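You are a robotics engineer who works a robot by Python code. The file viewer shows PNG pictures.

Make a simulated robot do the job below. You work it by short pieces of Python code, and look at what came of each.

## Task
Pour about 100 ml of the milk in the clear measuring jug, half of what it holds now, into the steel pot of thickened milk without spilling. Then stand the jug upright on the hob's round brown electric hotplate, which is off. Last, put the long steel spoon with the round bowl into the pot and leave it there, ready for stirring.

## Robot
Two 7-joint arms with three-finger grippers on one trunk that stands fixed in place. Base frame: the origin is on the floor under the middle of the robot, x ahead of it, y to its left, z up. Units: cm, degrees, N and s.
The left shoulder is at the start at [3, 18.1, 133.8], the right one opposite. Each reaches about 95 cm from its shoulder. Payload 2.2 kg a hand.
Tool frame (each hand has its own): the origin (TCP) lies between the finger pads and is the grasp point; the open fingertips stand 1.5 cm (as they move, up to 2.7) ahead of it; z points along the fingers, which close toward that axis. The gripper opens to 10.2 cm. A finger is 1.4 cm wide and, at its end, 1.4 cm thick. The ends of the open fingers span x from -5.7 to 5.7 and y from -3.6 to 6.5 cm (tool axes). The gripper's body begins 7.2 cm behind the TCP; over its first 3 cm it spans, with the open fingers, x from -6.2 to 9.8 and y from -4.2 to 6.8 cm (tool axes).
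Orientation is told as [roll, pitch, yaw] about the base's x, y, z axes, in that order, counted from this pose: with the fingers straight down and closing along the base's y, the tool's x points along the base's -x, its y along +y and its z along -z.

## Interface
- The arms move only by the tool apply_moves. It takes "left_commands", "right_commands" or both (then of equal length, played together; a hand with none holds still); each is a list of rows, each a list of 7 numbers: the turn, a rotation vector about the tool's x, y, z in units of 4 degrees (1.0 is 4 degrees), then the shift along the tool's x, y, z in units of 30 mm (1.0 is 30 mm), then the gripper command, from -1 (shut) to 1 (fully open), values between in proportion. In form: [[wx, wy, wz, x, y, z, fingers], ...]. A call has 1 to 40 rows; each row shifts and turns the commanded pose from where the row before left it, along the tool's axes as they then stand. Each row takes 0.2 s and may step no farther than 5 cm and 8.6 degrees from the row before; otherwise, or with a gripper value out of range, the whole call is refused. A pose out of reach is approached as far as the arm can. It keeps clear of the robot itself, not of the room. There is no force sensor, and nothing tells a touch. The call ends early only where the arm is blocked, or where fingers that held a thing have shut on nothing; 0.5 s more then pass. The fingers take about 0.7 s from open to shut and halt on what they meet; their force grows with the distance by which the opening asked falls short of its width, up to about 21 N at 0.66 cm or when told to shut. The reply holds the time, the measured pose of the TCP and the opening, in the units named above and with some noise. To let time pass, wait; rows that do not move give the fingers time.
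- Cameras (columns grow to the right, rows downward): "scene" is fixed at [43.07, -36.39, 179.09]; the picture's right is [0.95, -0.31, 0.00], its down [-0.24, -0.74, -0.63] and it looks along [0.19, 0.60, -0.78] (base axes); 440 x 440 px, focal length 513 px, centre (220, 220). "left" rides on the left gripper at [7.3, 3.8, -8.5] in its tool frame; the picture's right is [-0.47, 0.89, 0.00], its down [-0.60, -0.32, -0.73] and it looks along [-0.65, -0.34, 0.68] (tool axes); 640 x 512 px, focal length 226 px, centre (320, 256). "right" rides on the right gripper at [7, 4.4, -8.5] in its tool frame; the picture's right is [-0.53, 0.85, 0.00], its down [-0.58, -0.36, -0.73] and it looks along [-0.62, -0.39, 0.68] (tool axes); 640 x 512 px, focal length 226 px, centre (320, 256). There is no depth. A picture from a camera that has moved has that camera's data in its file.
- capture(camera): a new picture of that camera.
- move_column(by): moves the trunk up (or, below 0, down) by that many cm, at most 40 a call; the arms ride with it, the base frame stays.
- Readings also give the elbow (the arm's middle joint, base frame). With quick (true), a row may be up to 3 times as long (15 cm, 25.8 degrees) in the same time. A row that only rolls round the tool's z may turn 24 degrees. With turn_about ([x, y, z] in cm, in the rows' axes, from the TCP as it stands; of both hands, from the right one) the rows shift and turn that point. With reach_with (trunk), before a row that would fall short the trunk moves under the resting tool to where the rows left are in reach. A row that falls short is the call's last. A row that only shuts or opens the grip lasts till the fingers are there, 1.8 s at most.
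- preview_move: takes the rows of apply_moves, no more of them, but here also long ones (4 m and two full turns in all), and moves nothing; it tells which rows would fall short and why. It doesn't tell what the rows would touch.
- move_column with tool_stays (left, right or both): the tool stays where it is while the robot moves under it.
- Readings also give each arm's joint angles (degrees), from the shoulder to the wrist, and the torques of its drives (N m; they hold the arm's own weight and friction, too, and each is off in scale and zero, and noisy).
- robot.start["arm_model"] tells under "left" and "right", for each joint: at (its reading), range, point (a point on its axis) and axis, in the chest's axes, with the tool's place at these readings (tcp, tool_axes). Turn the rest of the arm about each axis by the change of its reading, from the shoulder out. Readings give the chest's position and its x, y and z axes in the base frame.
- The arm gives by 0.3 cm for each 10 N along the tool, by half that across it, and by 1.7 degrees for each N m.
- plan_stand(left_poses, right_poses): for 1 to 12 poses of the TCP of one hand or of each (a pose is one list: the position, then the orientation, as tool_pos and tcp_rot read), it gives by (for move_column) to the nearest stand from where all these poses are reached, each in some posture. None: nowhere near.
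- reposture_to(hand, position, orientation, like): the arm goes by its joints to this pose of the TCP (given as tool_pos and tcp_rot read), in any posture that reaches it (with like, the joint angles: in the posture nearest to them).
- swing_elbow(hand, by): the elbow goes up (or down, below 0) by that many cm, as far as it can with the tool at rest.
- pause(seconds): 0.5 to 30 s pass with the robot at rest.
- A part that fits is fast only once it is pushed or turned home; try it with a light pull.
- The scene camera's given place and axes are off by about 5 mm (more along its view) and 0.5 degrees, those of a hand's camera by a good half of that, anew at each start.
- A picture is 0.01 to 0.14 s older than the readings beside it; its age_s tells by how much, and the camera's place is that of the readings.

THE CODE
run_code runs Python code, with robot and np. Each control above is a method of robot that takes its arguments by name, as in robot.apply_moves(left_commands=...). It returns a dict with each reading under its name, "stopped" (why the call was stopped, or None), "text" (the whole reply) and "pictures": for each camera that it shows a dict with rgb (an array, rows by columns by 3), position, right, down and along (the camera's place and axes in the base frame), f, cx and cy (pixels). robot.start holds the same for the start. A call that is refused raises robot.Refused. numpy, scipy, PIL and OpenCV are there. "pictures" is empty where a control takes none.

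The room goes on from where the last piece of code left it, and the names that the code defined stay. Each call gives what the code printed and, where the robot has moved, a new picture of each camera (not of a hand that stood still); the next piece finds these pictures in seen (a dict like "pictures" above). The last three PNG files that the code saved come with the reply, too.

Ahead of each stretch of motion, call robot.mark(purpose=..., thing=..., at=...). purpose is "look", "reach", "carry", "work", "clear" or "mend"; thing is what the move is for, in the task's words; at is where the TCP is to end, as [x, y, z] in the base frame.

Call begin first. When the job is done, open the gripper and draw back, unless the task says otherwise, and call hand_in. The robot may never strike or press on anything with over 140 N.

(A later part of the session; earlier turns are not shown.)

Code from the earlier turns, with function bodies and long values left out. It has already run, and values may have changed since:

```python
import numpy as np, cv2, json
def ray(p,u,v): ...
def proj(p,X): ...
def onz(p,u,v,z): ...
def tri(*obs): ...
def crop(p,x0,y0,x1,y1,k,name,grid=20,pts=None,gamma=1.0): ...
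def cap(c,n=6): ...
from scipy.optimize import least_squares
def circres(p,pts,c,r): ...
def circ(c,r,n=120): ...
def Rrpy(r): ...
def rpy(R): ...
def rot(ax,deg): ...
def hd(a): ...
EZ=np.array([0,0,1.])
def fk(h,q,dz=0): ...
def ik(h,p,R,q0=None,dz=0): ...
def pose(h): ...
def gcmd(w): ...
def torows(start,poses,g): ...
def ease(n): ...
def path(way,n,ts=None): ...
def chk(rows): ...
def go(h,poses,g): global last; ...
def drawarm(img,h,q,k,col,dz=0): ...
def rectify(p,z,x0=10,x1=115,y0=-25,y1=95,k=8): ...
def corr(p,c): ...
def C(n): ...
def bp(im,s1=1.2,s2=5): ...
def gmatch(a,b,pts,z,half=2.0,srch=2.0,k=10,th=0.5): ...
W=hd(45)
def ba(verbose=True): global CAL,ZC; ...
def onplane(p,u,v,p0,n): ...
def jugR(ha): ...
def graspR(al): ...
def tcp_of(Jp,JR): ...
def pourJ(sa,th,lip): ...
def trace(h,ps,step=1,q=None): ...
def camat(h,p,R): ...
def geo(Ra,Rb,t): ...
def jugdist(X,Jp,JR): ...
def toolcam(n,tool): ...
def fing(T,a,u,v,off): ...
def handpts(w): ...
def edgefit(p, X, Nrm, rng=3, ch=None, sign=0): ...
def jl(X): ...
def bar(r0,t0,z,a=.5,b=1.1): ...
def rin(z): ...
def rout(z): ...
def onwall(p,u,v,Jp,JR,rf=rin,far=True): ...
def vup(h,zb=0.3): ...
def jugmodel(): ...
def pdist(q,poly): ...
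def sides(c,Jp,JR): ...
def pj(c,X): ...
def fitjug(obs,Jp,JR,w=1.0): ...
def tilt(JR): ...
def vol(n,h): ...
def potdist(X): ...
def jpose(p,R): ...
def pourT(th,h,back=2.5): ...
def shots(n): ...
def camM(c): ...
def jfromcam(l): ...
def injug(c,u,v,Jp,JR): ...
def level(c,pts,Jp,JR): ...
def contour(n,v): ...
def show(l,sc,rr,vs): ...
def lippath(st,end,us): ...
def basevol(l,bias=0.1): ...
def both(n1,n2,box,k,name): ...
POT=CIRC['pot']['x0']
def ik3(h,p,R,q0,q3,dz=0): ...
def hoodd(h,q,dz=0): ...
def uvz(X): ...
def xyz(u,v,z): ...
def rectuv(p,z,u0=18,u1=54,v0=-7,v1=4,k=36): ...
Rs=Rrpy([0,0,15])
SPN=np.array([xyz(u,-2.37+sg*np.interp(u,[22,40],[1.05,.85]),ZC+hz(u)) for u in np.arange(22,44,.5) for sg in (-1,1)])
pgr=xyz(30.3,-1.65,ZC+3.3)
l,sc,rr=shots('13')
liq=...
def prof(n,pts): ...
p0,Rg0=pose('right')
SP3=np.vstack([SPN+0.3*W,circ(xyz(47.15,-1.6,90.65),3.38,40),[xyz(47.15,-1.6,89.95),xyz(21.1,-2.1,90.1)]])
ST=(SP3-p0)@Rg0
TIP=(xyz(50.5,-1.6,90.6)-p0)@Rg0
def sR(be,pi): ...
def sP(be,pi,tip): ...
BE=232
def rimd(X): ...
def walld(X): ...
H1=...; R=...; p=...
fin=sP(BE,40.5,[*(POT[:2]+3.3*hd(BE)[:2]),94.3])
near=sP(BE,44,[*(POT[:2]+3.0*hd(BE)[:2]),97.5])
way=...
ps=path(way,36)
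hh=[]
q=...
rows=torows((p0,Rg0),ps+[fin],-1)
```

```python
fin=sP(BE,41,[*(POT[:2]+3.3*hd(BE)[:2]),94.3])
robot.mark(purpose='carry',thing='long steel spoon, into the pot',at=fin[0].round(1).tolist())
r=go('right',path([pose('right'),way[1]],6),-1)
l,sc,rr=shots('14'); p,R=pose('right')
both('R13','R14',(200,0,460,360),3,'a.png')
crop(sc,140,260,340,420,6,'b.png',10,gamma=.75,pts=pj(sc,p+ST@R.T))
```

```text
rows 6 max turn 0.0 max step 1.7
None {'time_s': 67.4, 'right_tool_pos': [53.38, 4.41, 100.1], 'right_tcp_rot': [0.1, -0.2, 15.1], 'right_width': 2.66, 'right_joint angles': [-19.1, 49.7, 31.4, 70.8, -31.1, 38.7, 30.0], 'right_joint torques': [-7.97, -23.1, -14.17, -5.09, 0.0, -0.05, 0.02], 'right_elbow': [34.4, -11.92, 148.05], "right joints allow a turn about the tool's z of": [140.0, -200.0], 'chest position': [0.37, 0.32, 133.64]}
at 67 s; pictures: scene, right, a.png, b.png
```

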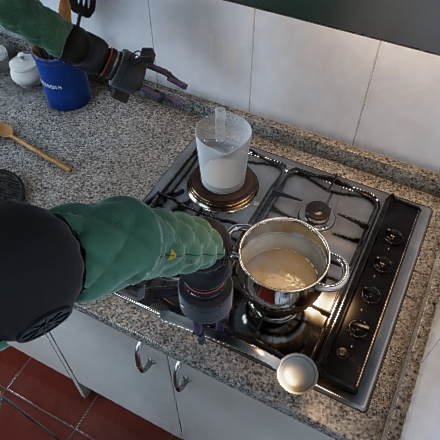

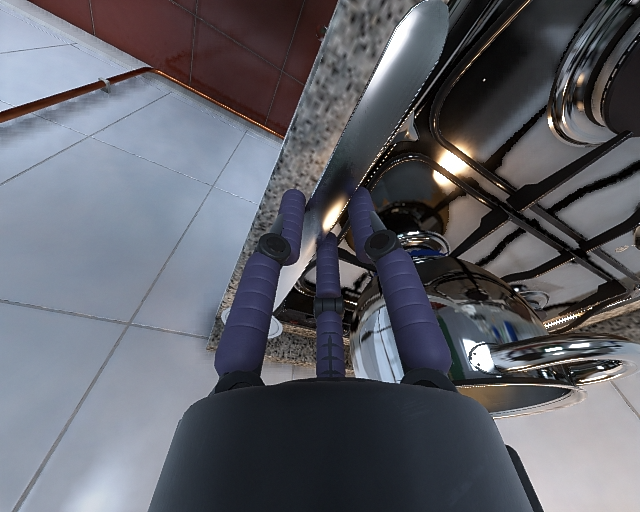

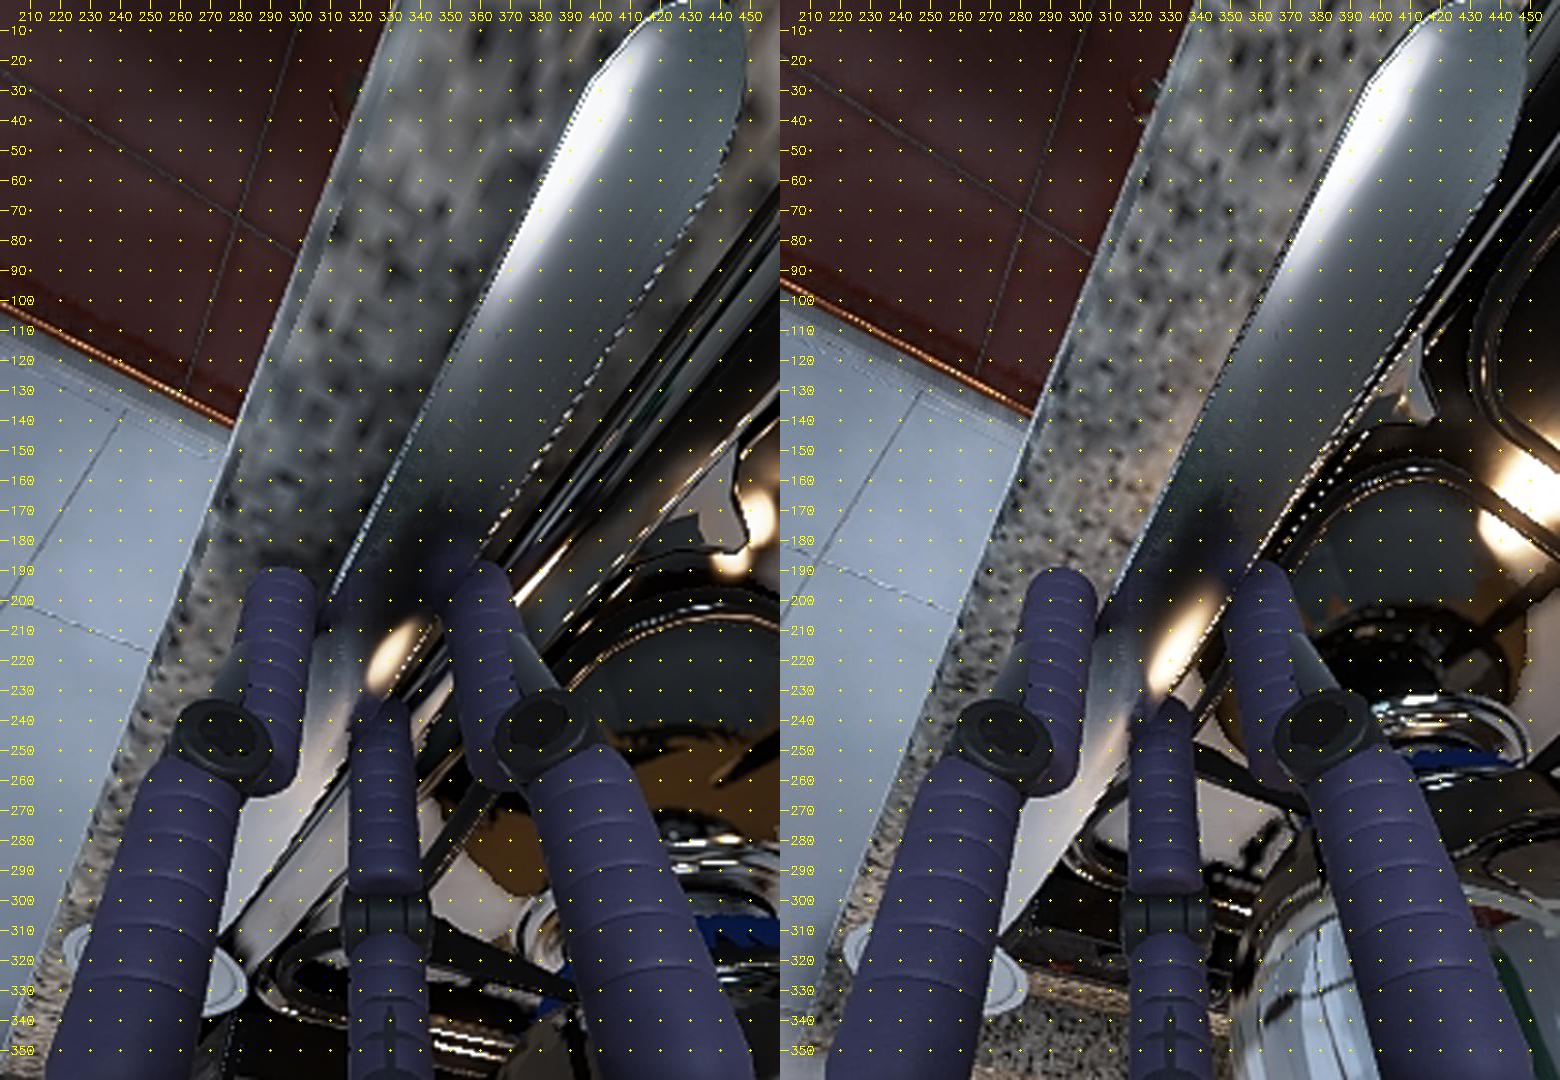

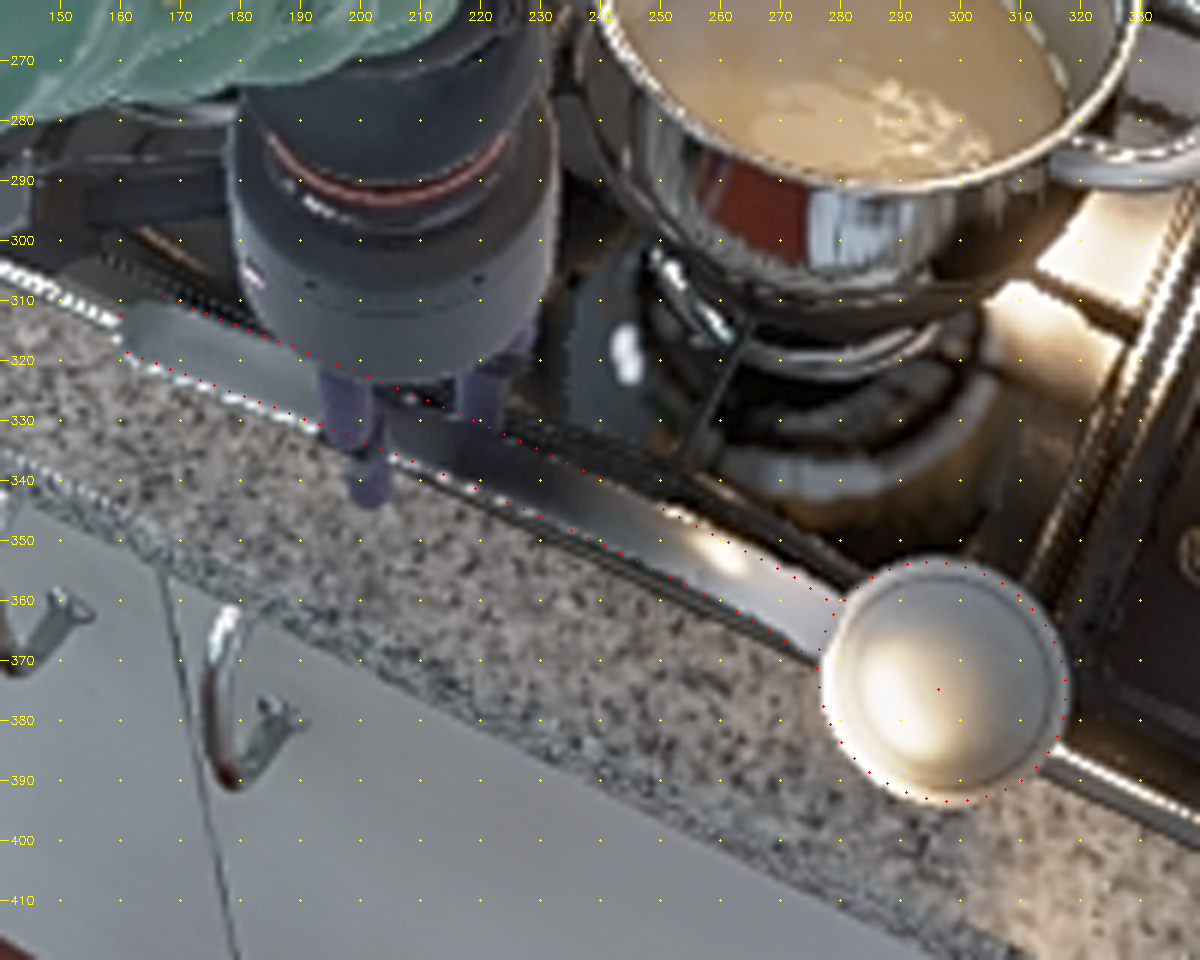

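```python
ps=path([pose('right')]+way[2:],32)
print(min(float(walld(p+ST@R.T).min()) for p,R in ps))
r=go('right',ps,-1)
l,sc,rr=shots('15'); p,R=pose('right'); print(p+R@TIP,rimd(p+ST@R.T).min())
crop(rr,100,0,500,420,3,'a.png',20,gamma=.8,pts=pj(rr,np.vstack([p+ST@R.T,circ(POT[:3],7.9)])))
crop(sc,220,130,380,330,6,'b.png',10,gamma=.75,pts=pj(sc,p+ST@R.T))
```

```text
3.1310379921551714
rows 32 max turn 6.7 max step 3.1
None {'time_s': 75.1, 'right_tool_pos': [75.78, 18.47, 113.57], 'right_tcp_rot': [39.7, 20.0, -60.5], 'right_width': 2.66, 'right_joint angles': [-18.9, 66.3, 14.9, 46.1, 15.9, 23.8, 68.9], 'right_joint torques': [-8.85, -28.5, -17.54, -8.41, 0.44, -0.75, 0.04], 'right_elbow': [37.26, -9.55, 144.03], "right joints allow a turn about the tool's z of": [100.0, -240.0], 'chest position': [0.43, 0.29, 133.67]}
[68.15  8.31 97.62] 3.0550626907987666
at 75 s; pictures: scene, right, a.png, b.png
```

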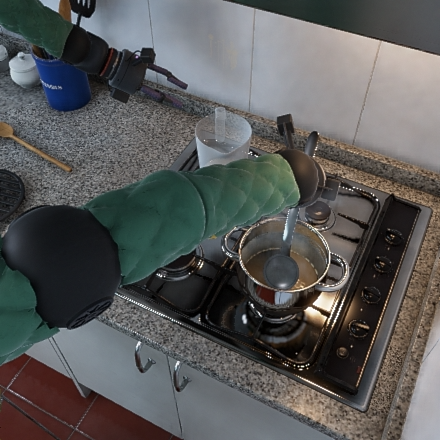

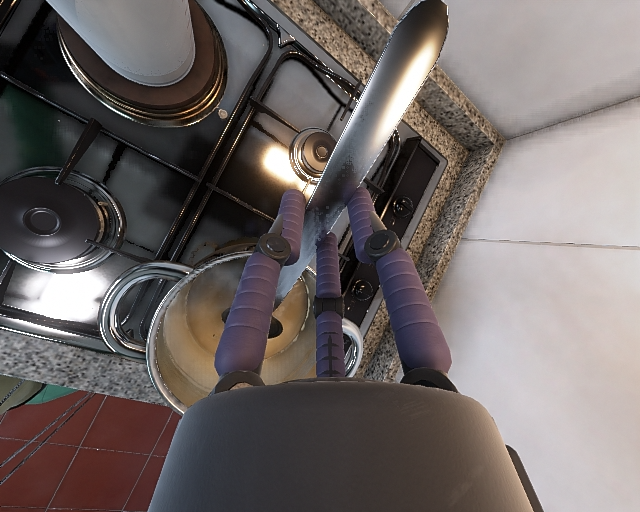

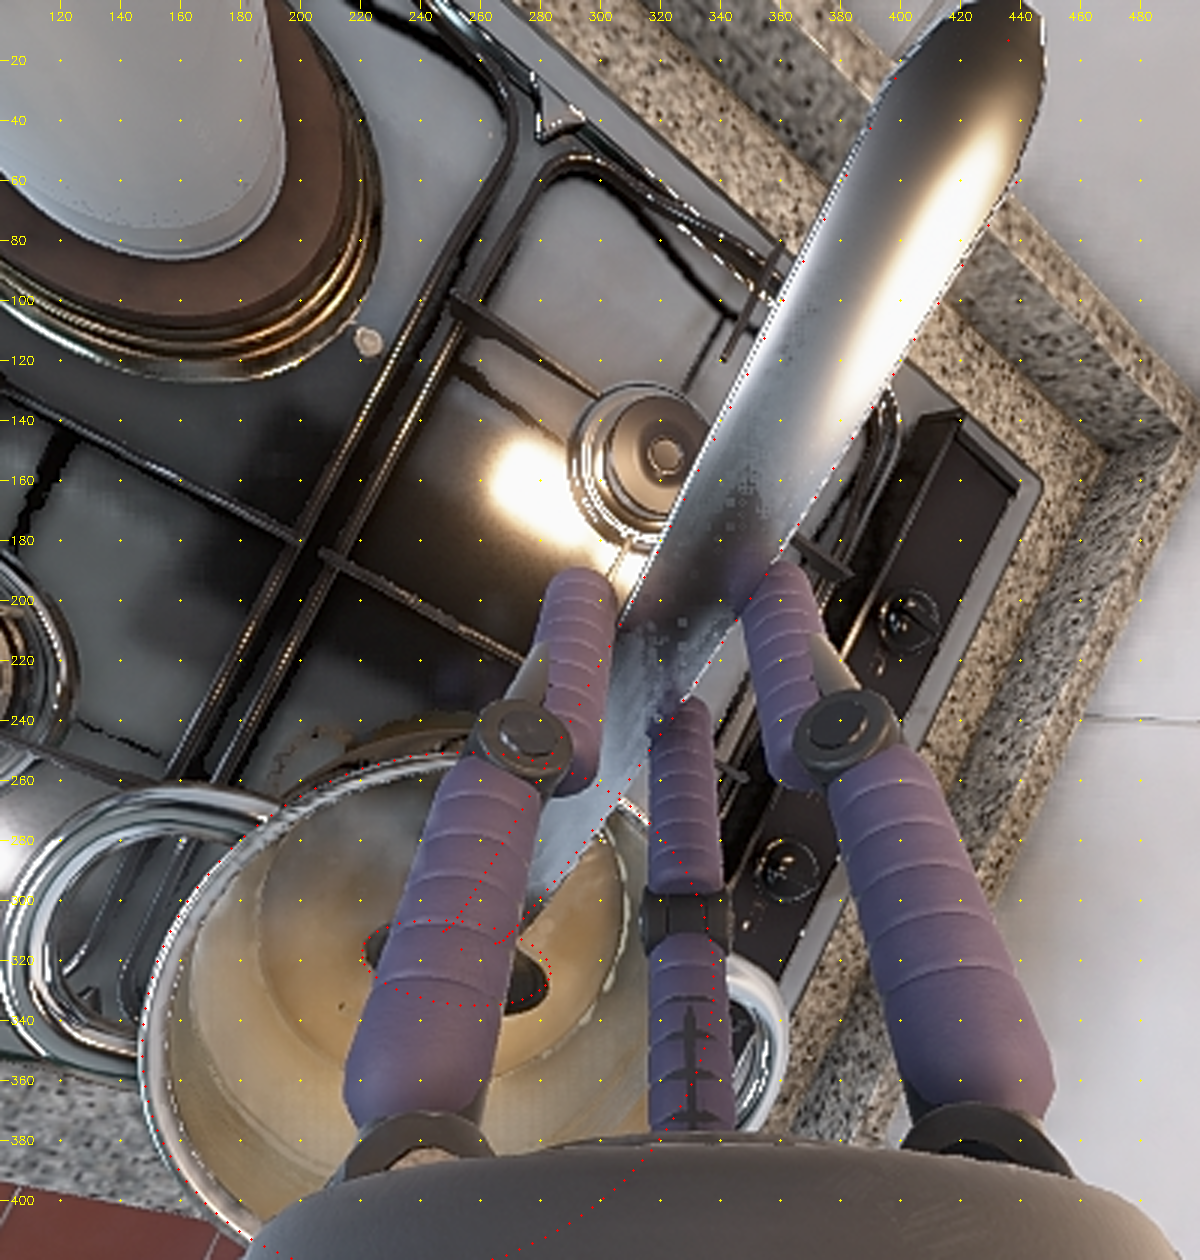

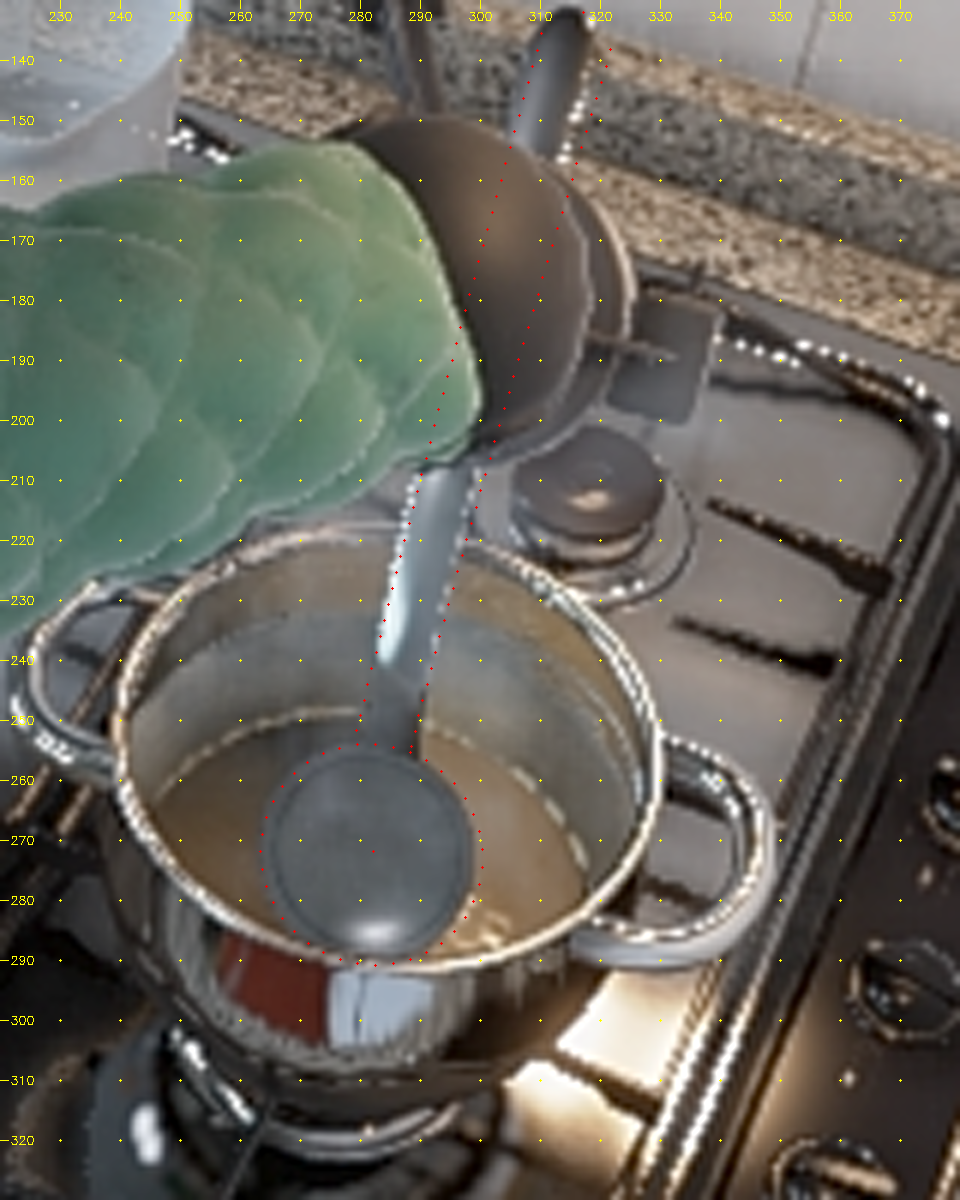

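```python
r=go('right',path([pose('right'),fin],8),-1)
l,sc,rr=shots('16'); p,R=pose('right'); print(fin[0],rpy(fin[1]),p+R@TIP,rimd(p+ST@R.T).min())
both('R15','R16',(200,0,460,360),3,'a.png')
both('S15','S16',(220,130,360,330),6,'b.png')
```

```text
rows 8 max turn 0.5 max step 0.7
None {'time_s': 76.9, 'right_tool_pos': [75.7, 18.79, 109.84], 'right_tcp_rot': [36.7, 19.0, -62.0], 'right_width': 2.66, 'right_joint angles': [-18.6, 72.6, 12.5, 42.1, 10.5, 25.9, 74.0], 'right_joint torques': [-9.45, -24.99, -15.05, -7.11, 0.19, -0.73, 0.02], 'right_elbow': [37.62, -8.45, 141.33], "right joints allow a turn about the tool's z of": [100.0, -240.0], 'chest position': [0.45, 0.26, 133.71]}
[ 75.91  18.86 109.59] [ 36.83  18.99 -61.67] [67.44  8.09 94.57] 0.44860916802318285
at 78 s; pictures: scene, right, a.png, b.png
```

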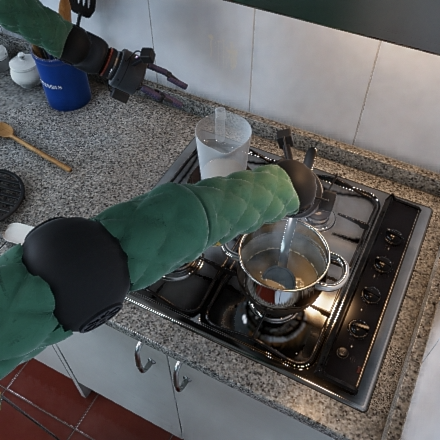

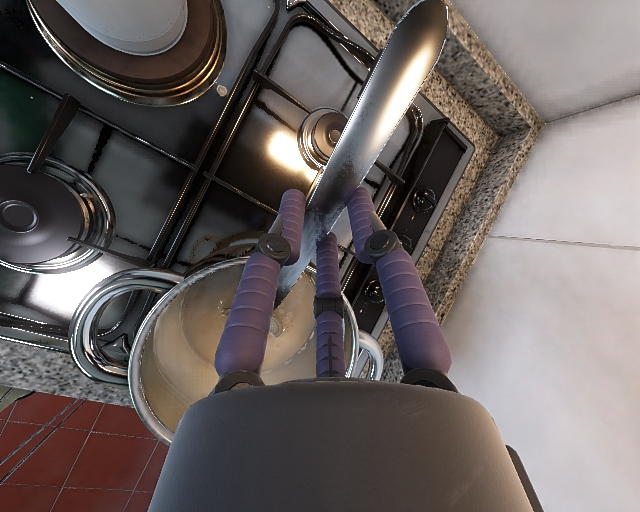

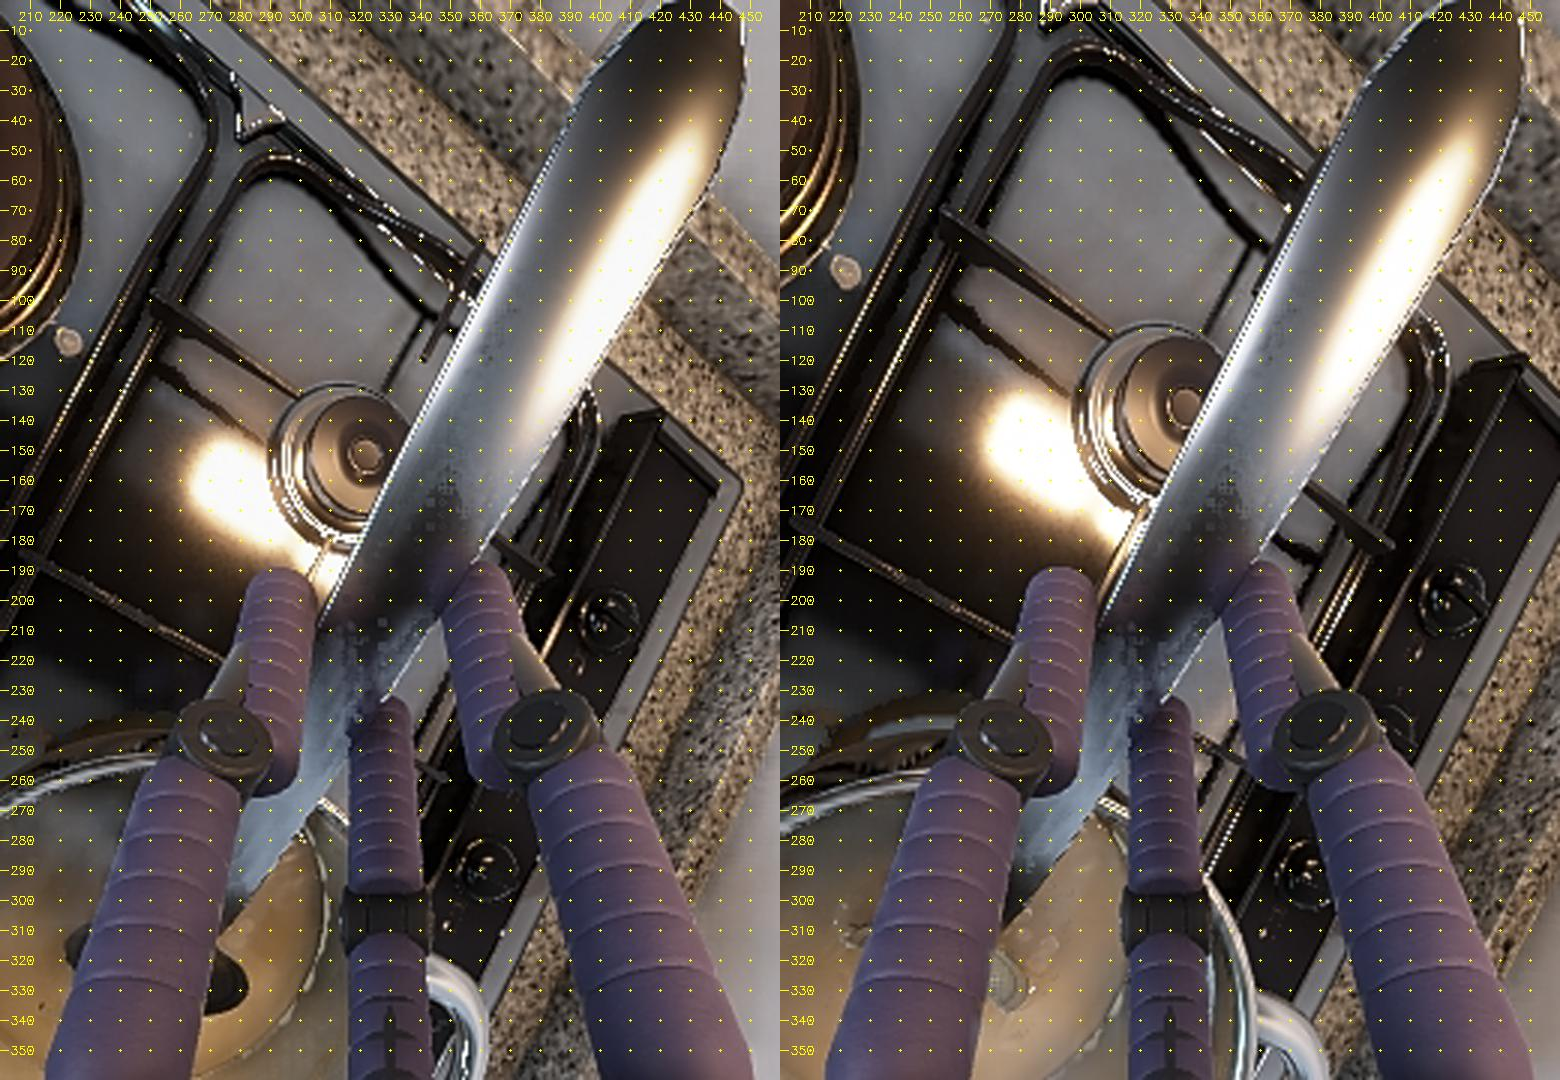

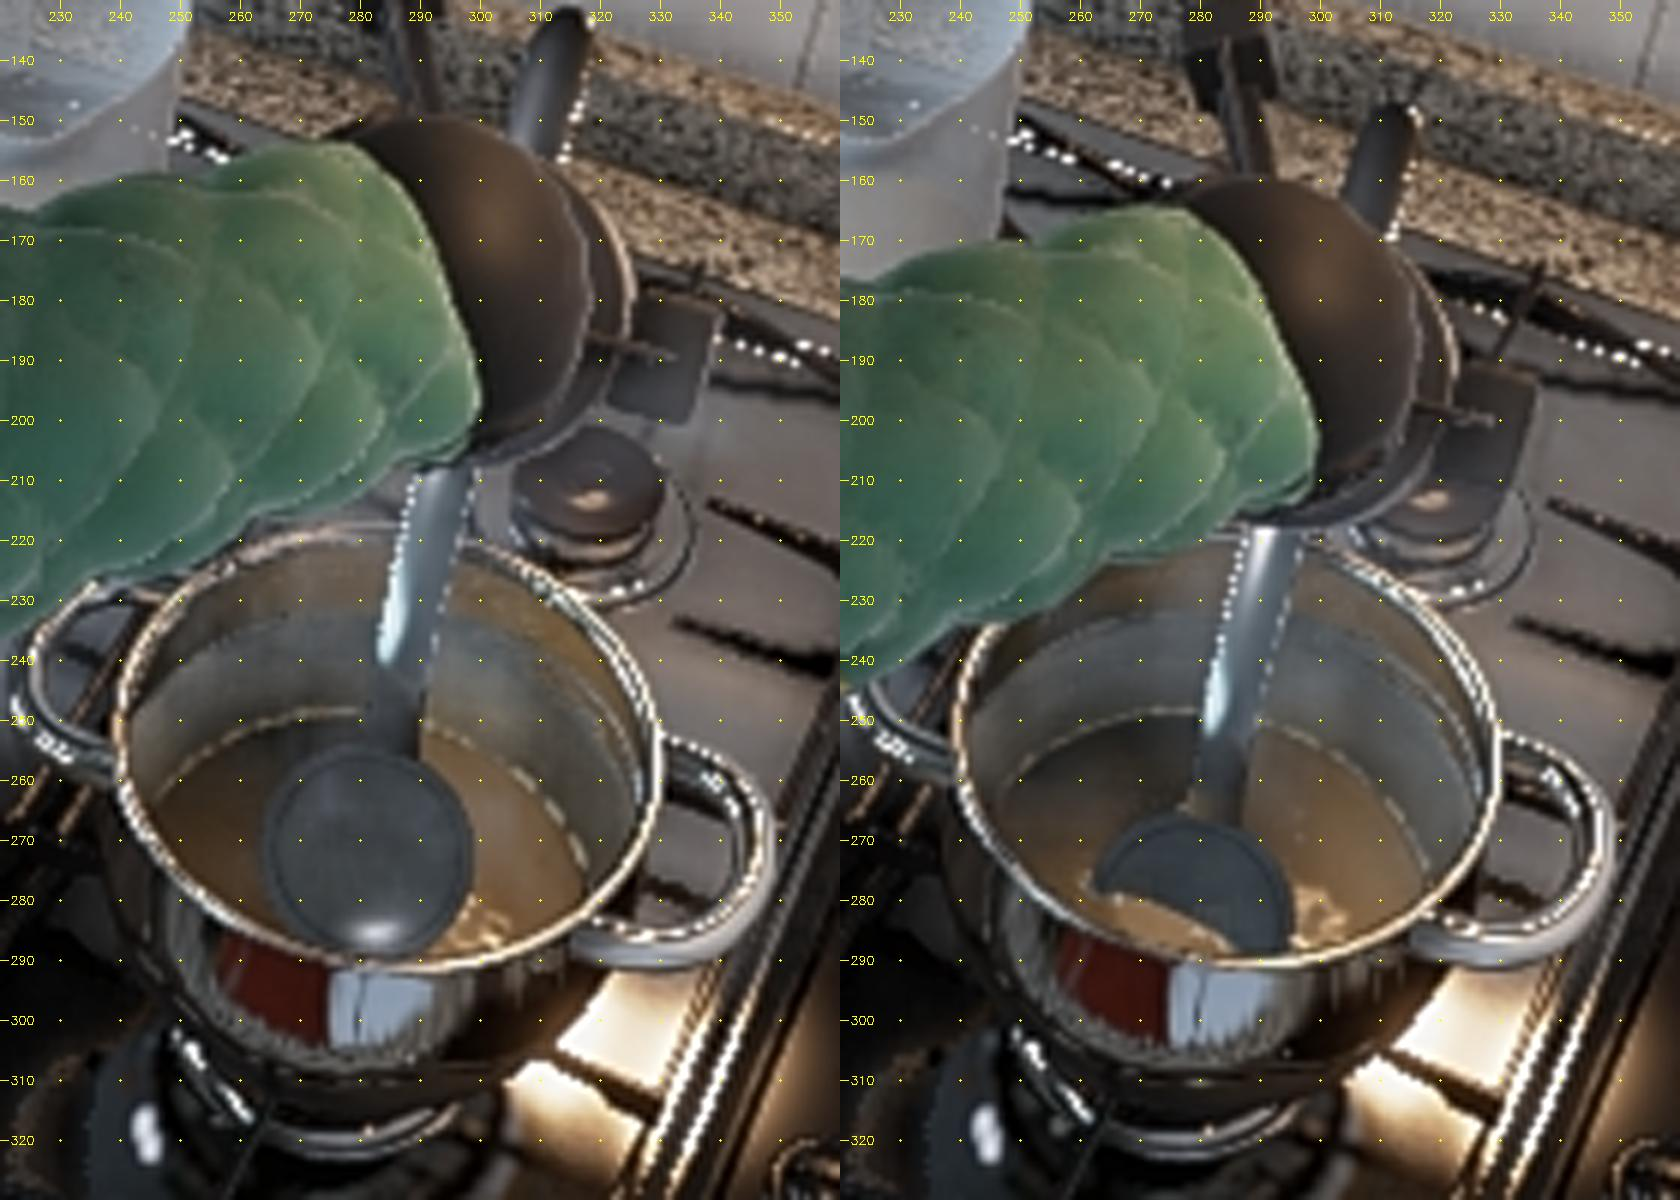

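```python
p,R=pose('right')
r=go('right',path([(p,R),(p+[0.05,0.05,-0.55],R)],3),-1)
l,sc,rr=shots('17')
p,R=pose('right'); out=p-20*R[:,2]+[-6,-9,-3]
robot.mark(purpose='clear',thing='long steel spoon',at=out.round(1).tolist())
r=go('right',[(p,R)]*6,[gcmd(w) for w in (2.4,3.0,3.6,4.2,4.6,4.6)])
l,sc,rr=shots('18')
both('R17','R18',(200,0,460,360),3,'a.png')
both('S17','S18',(220,130,360,330),6,'b.png')
```

```text
rows 3 max turn 0.0 max step 0.3
None {'time_s': 79.9, 'right_tool_pos': [75.87, 18.91, 109.22], 'right_tcp_rot': [36.6, 19.0, -62.1], 'right_width': 2.66, 'right_joint angles': [-18.5, 73.4, 12.3, 41.5, 10.6, 25.9, 73.9], 'right_joint torques': [-7.94, -24.8, -15.09, -7.1, 0.29, -0.71, -0.12], 'right_elbow': [38.1, -8.2, 140.78], "right joints allow a turn about the tool's z of": [100.0, -240.0], 'chest position': [0.43, 0.28, 133.7]}
rows 6 max turn 0.0 max step 0.0
None {'time_s': 83.2, 'right_tool_pos': [75.86, 18.91, 109.01], 'right_tcp_rot': [36.8, 18.8, -61.9], 'right_width': 4.37, 'right_joint angles': [-18.5, 73.3, 12.7, 41.8, 10.9, 25.1, 73.4], 'right_joint torques': [-9.47, -27.83, -17.25, -8.36, 0.33, -0.73, 0.07], 'right_elbow': [37.89, -8.33, 140.68], "right joints allow a turn about the tool's z of": [100.0, -240.0], 'chest position': [0.46, 0.41, 133.67]}
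at 85 s; pictures: scene, right, a.png, b.png
```

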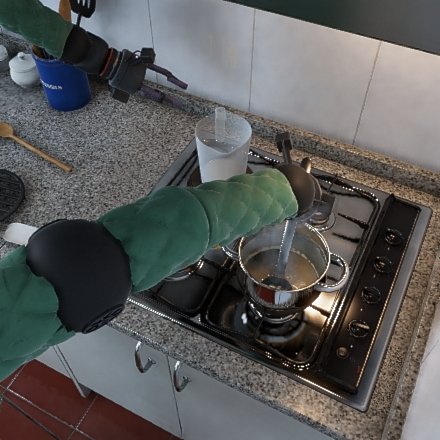

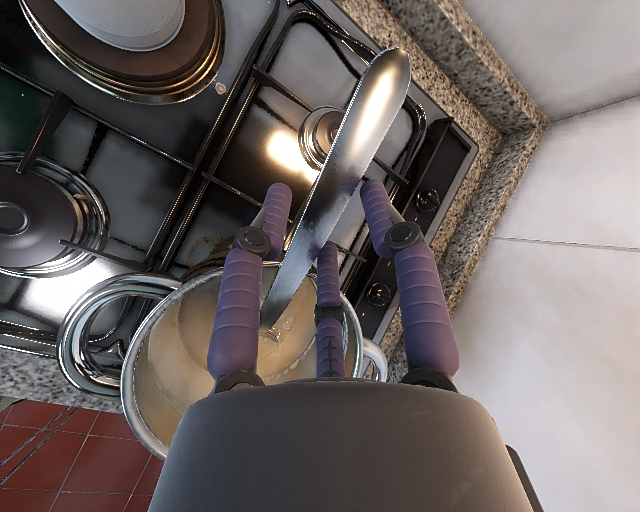

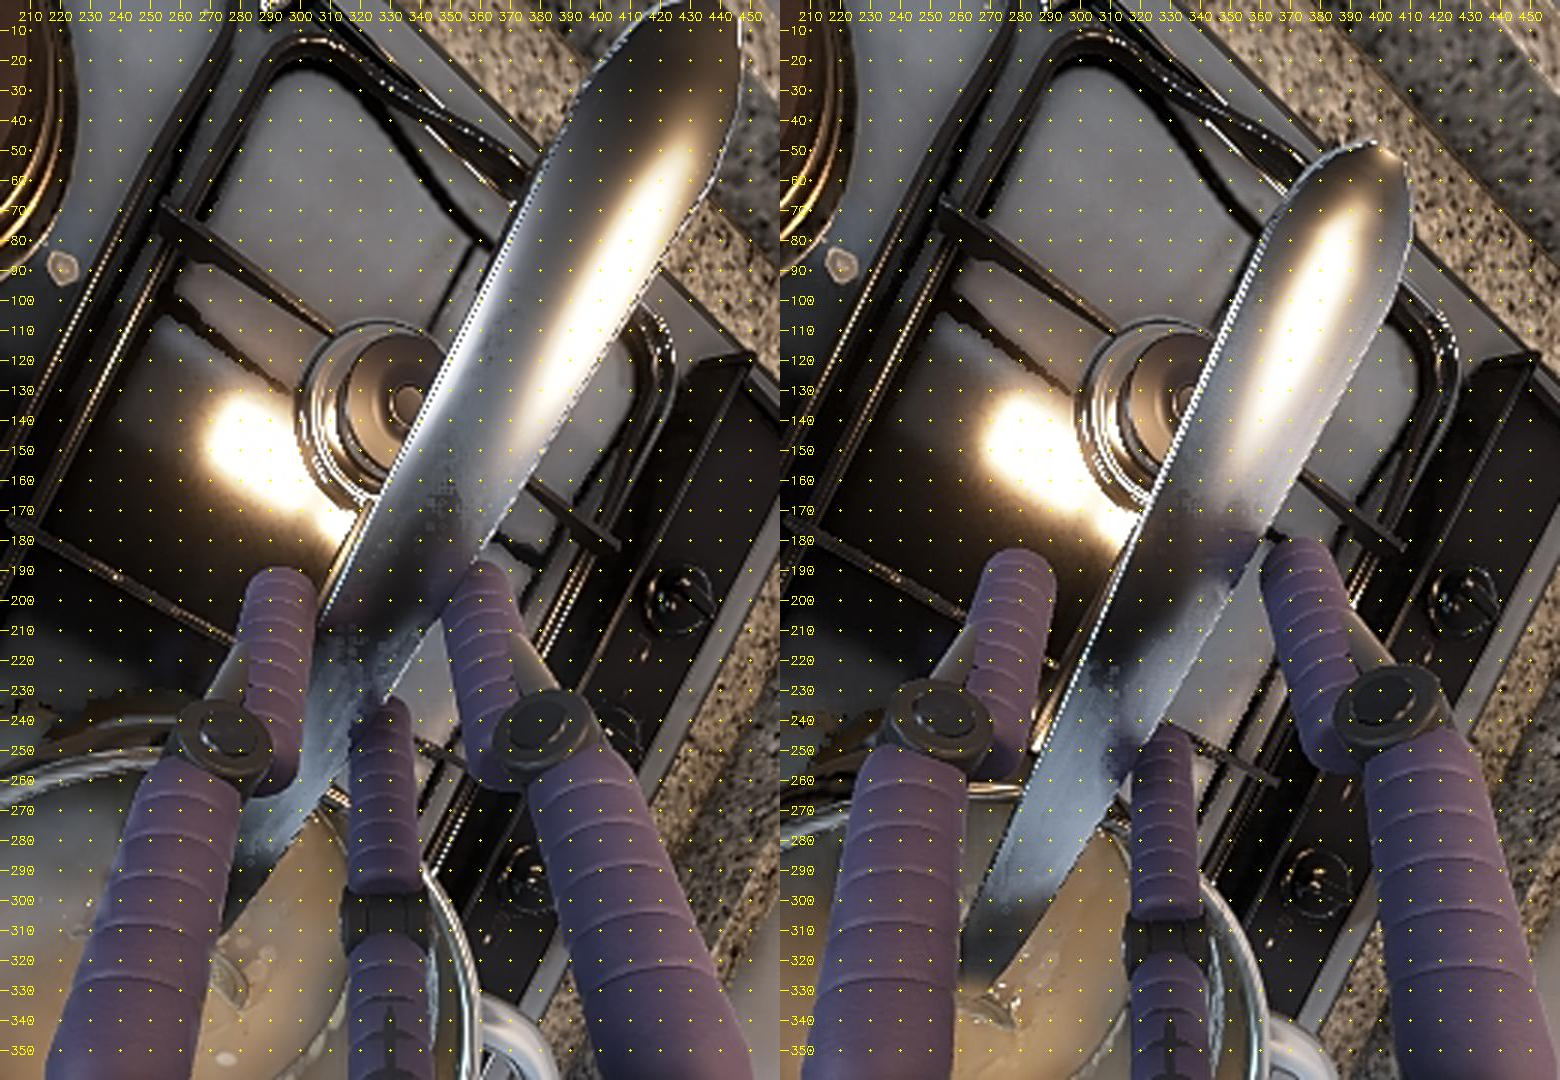

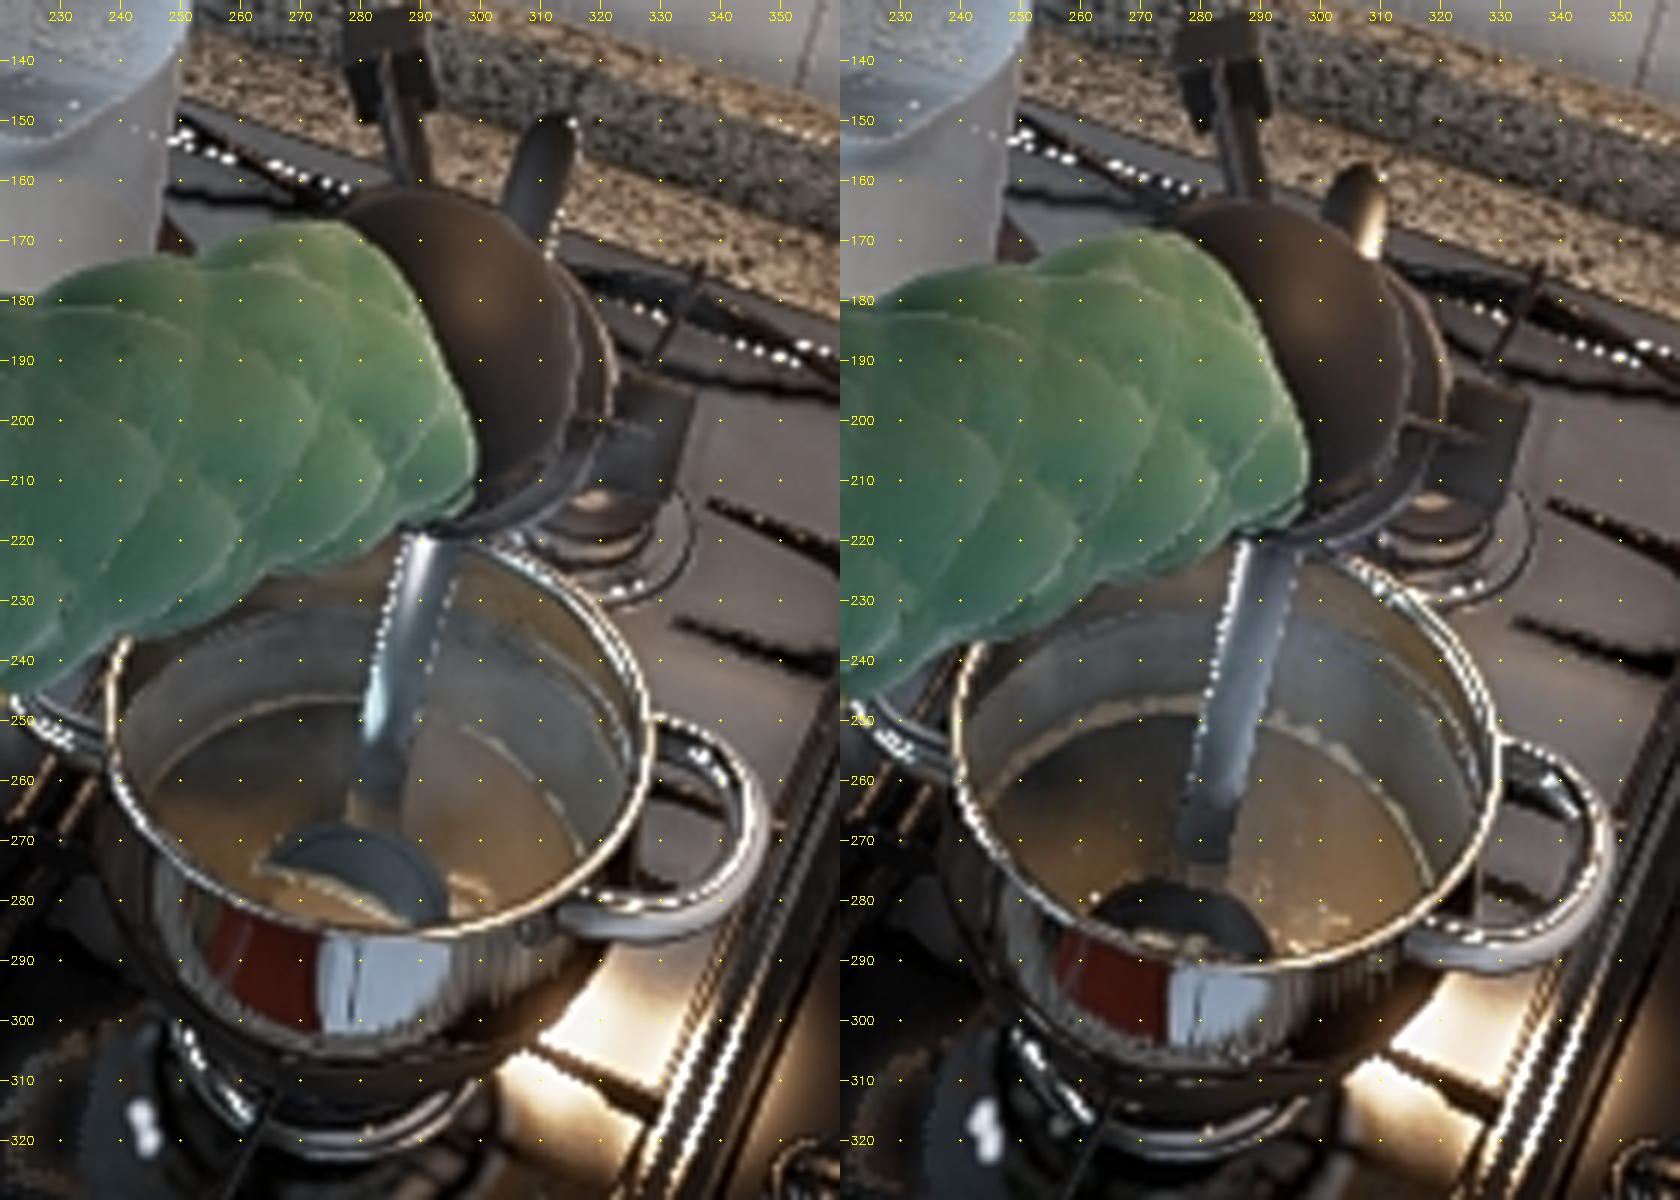

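```python
p,R=pose('right'); out=np.array([56,-4,120.])
ps=path([(p,R),(p-5*R[:,2],R),(p-12*R[:,2],R),(out,R)],15)
Hh=handpts(4.5);print([round(float((rimd(a+Hh[:,:3]@b.T)-Hh[:,3]).min()),1) for a,b in ps])
robot.mark(purpose='clear',thing='long steel spoon',at=out.tolist())
r=go('right',ps,[gcmd(4.6)]*6+[1]*9)
l,sc,rr=shots('19')
both('S1','S19',(0,0,440,440),2,'a.png')
both('S1','S19',(180,100,400,400),4,'b.png')
```

```text
[0.8, 1.0, 2.3, 4.6, 7.7, 10.2, 11.0, 10.3, 10.1, 10.6, 11.7, 13.3, 14.7, 15.8, 16.2]
rows 15 max turn 0.0 max step 3.2
None {'time_s': 88.5, 'right_tool_pos': [55.96, -4.06, 120.03], 'right_tcp_rot': [37.0, 19.0, -61.6], 'right_width': 9.94, 'right_joint angles': [-4.2, 6.4, 44.6, 90.7, 42.4, 16.9, 29.1], 'right_joint torques': [-5.88, -15.24, -14.7, -6.48, 0.27, -0.08, 0.08], 'right_elbow': [22.02, -26.02, 160.0], "right joints allow a turn about the tool's z of": [160.0, -220.0], 'chest position': [0.43, 0.28, 133.64]}
at 90 s; pictures: scene, right, a.png, b.png
```

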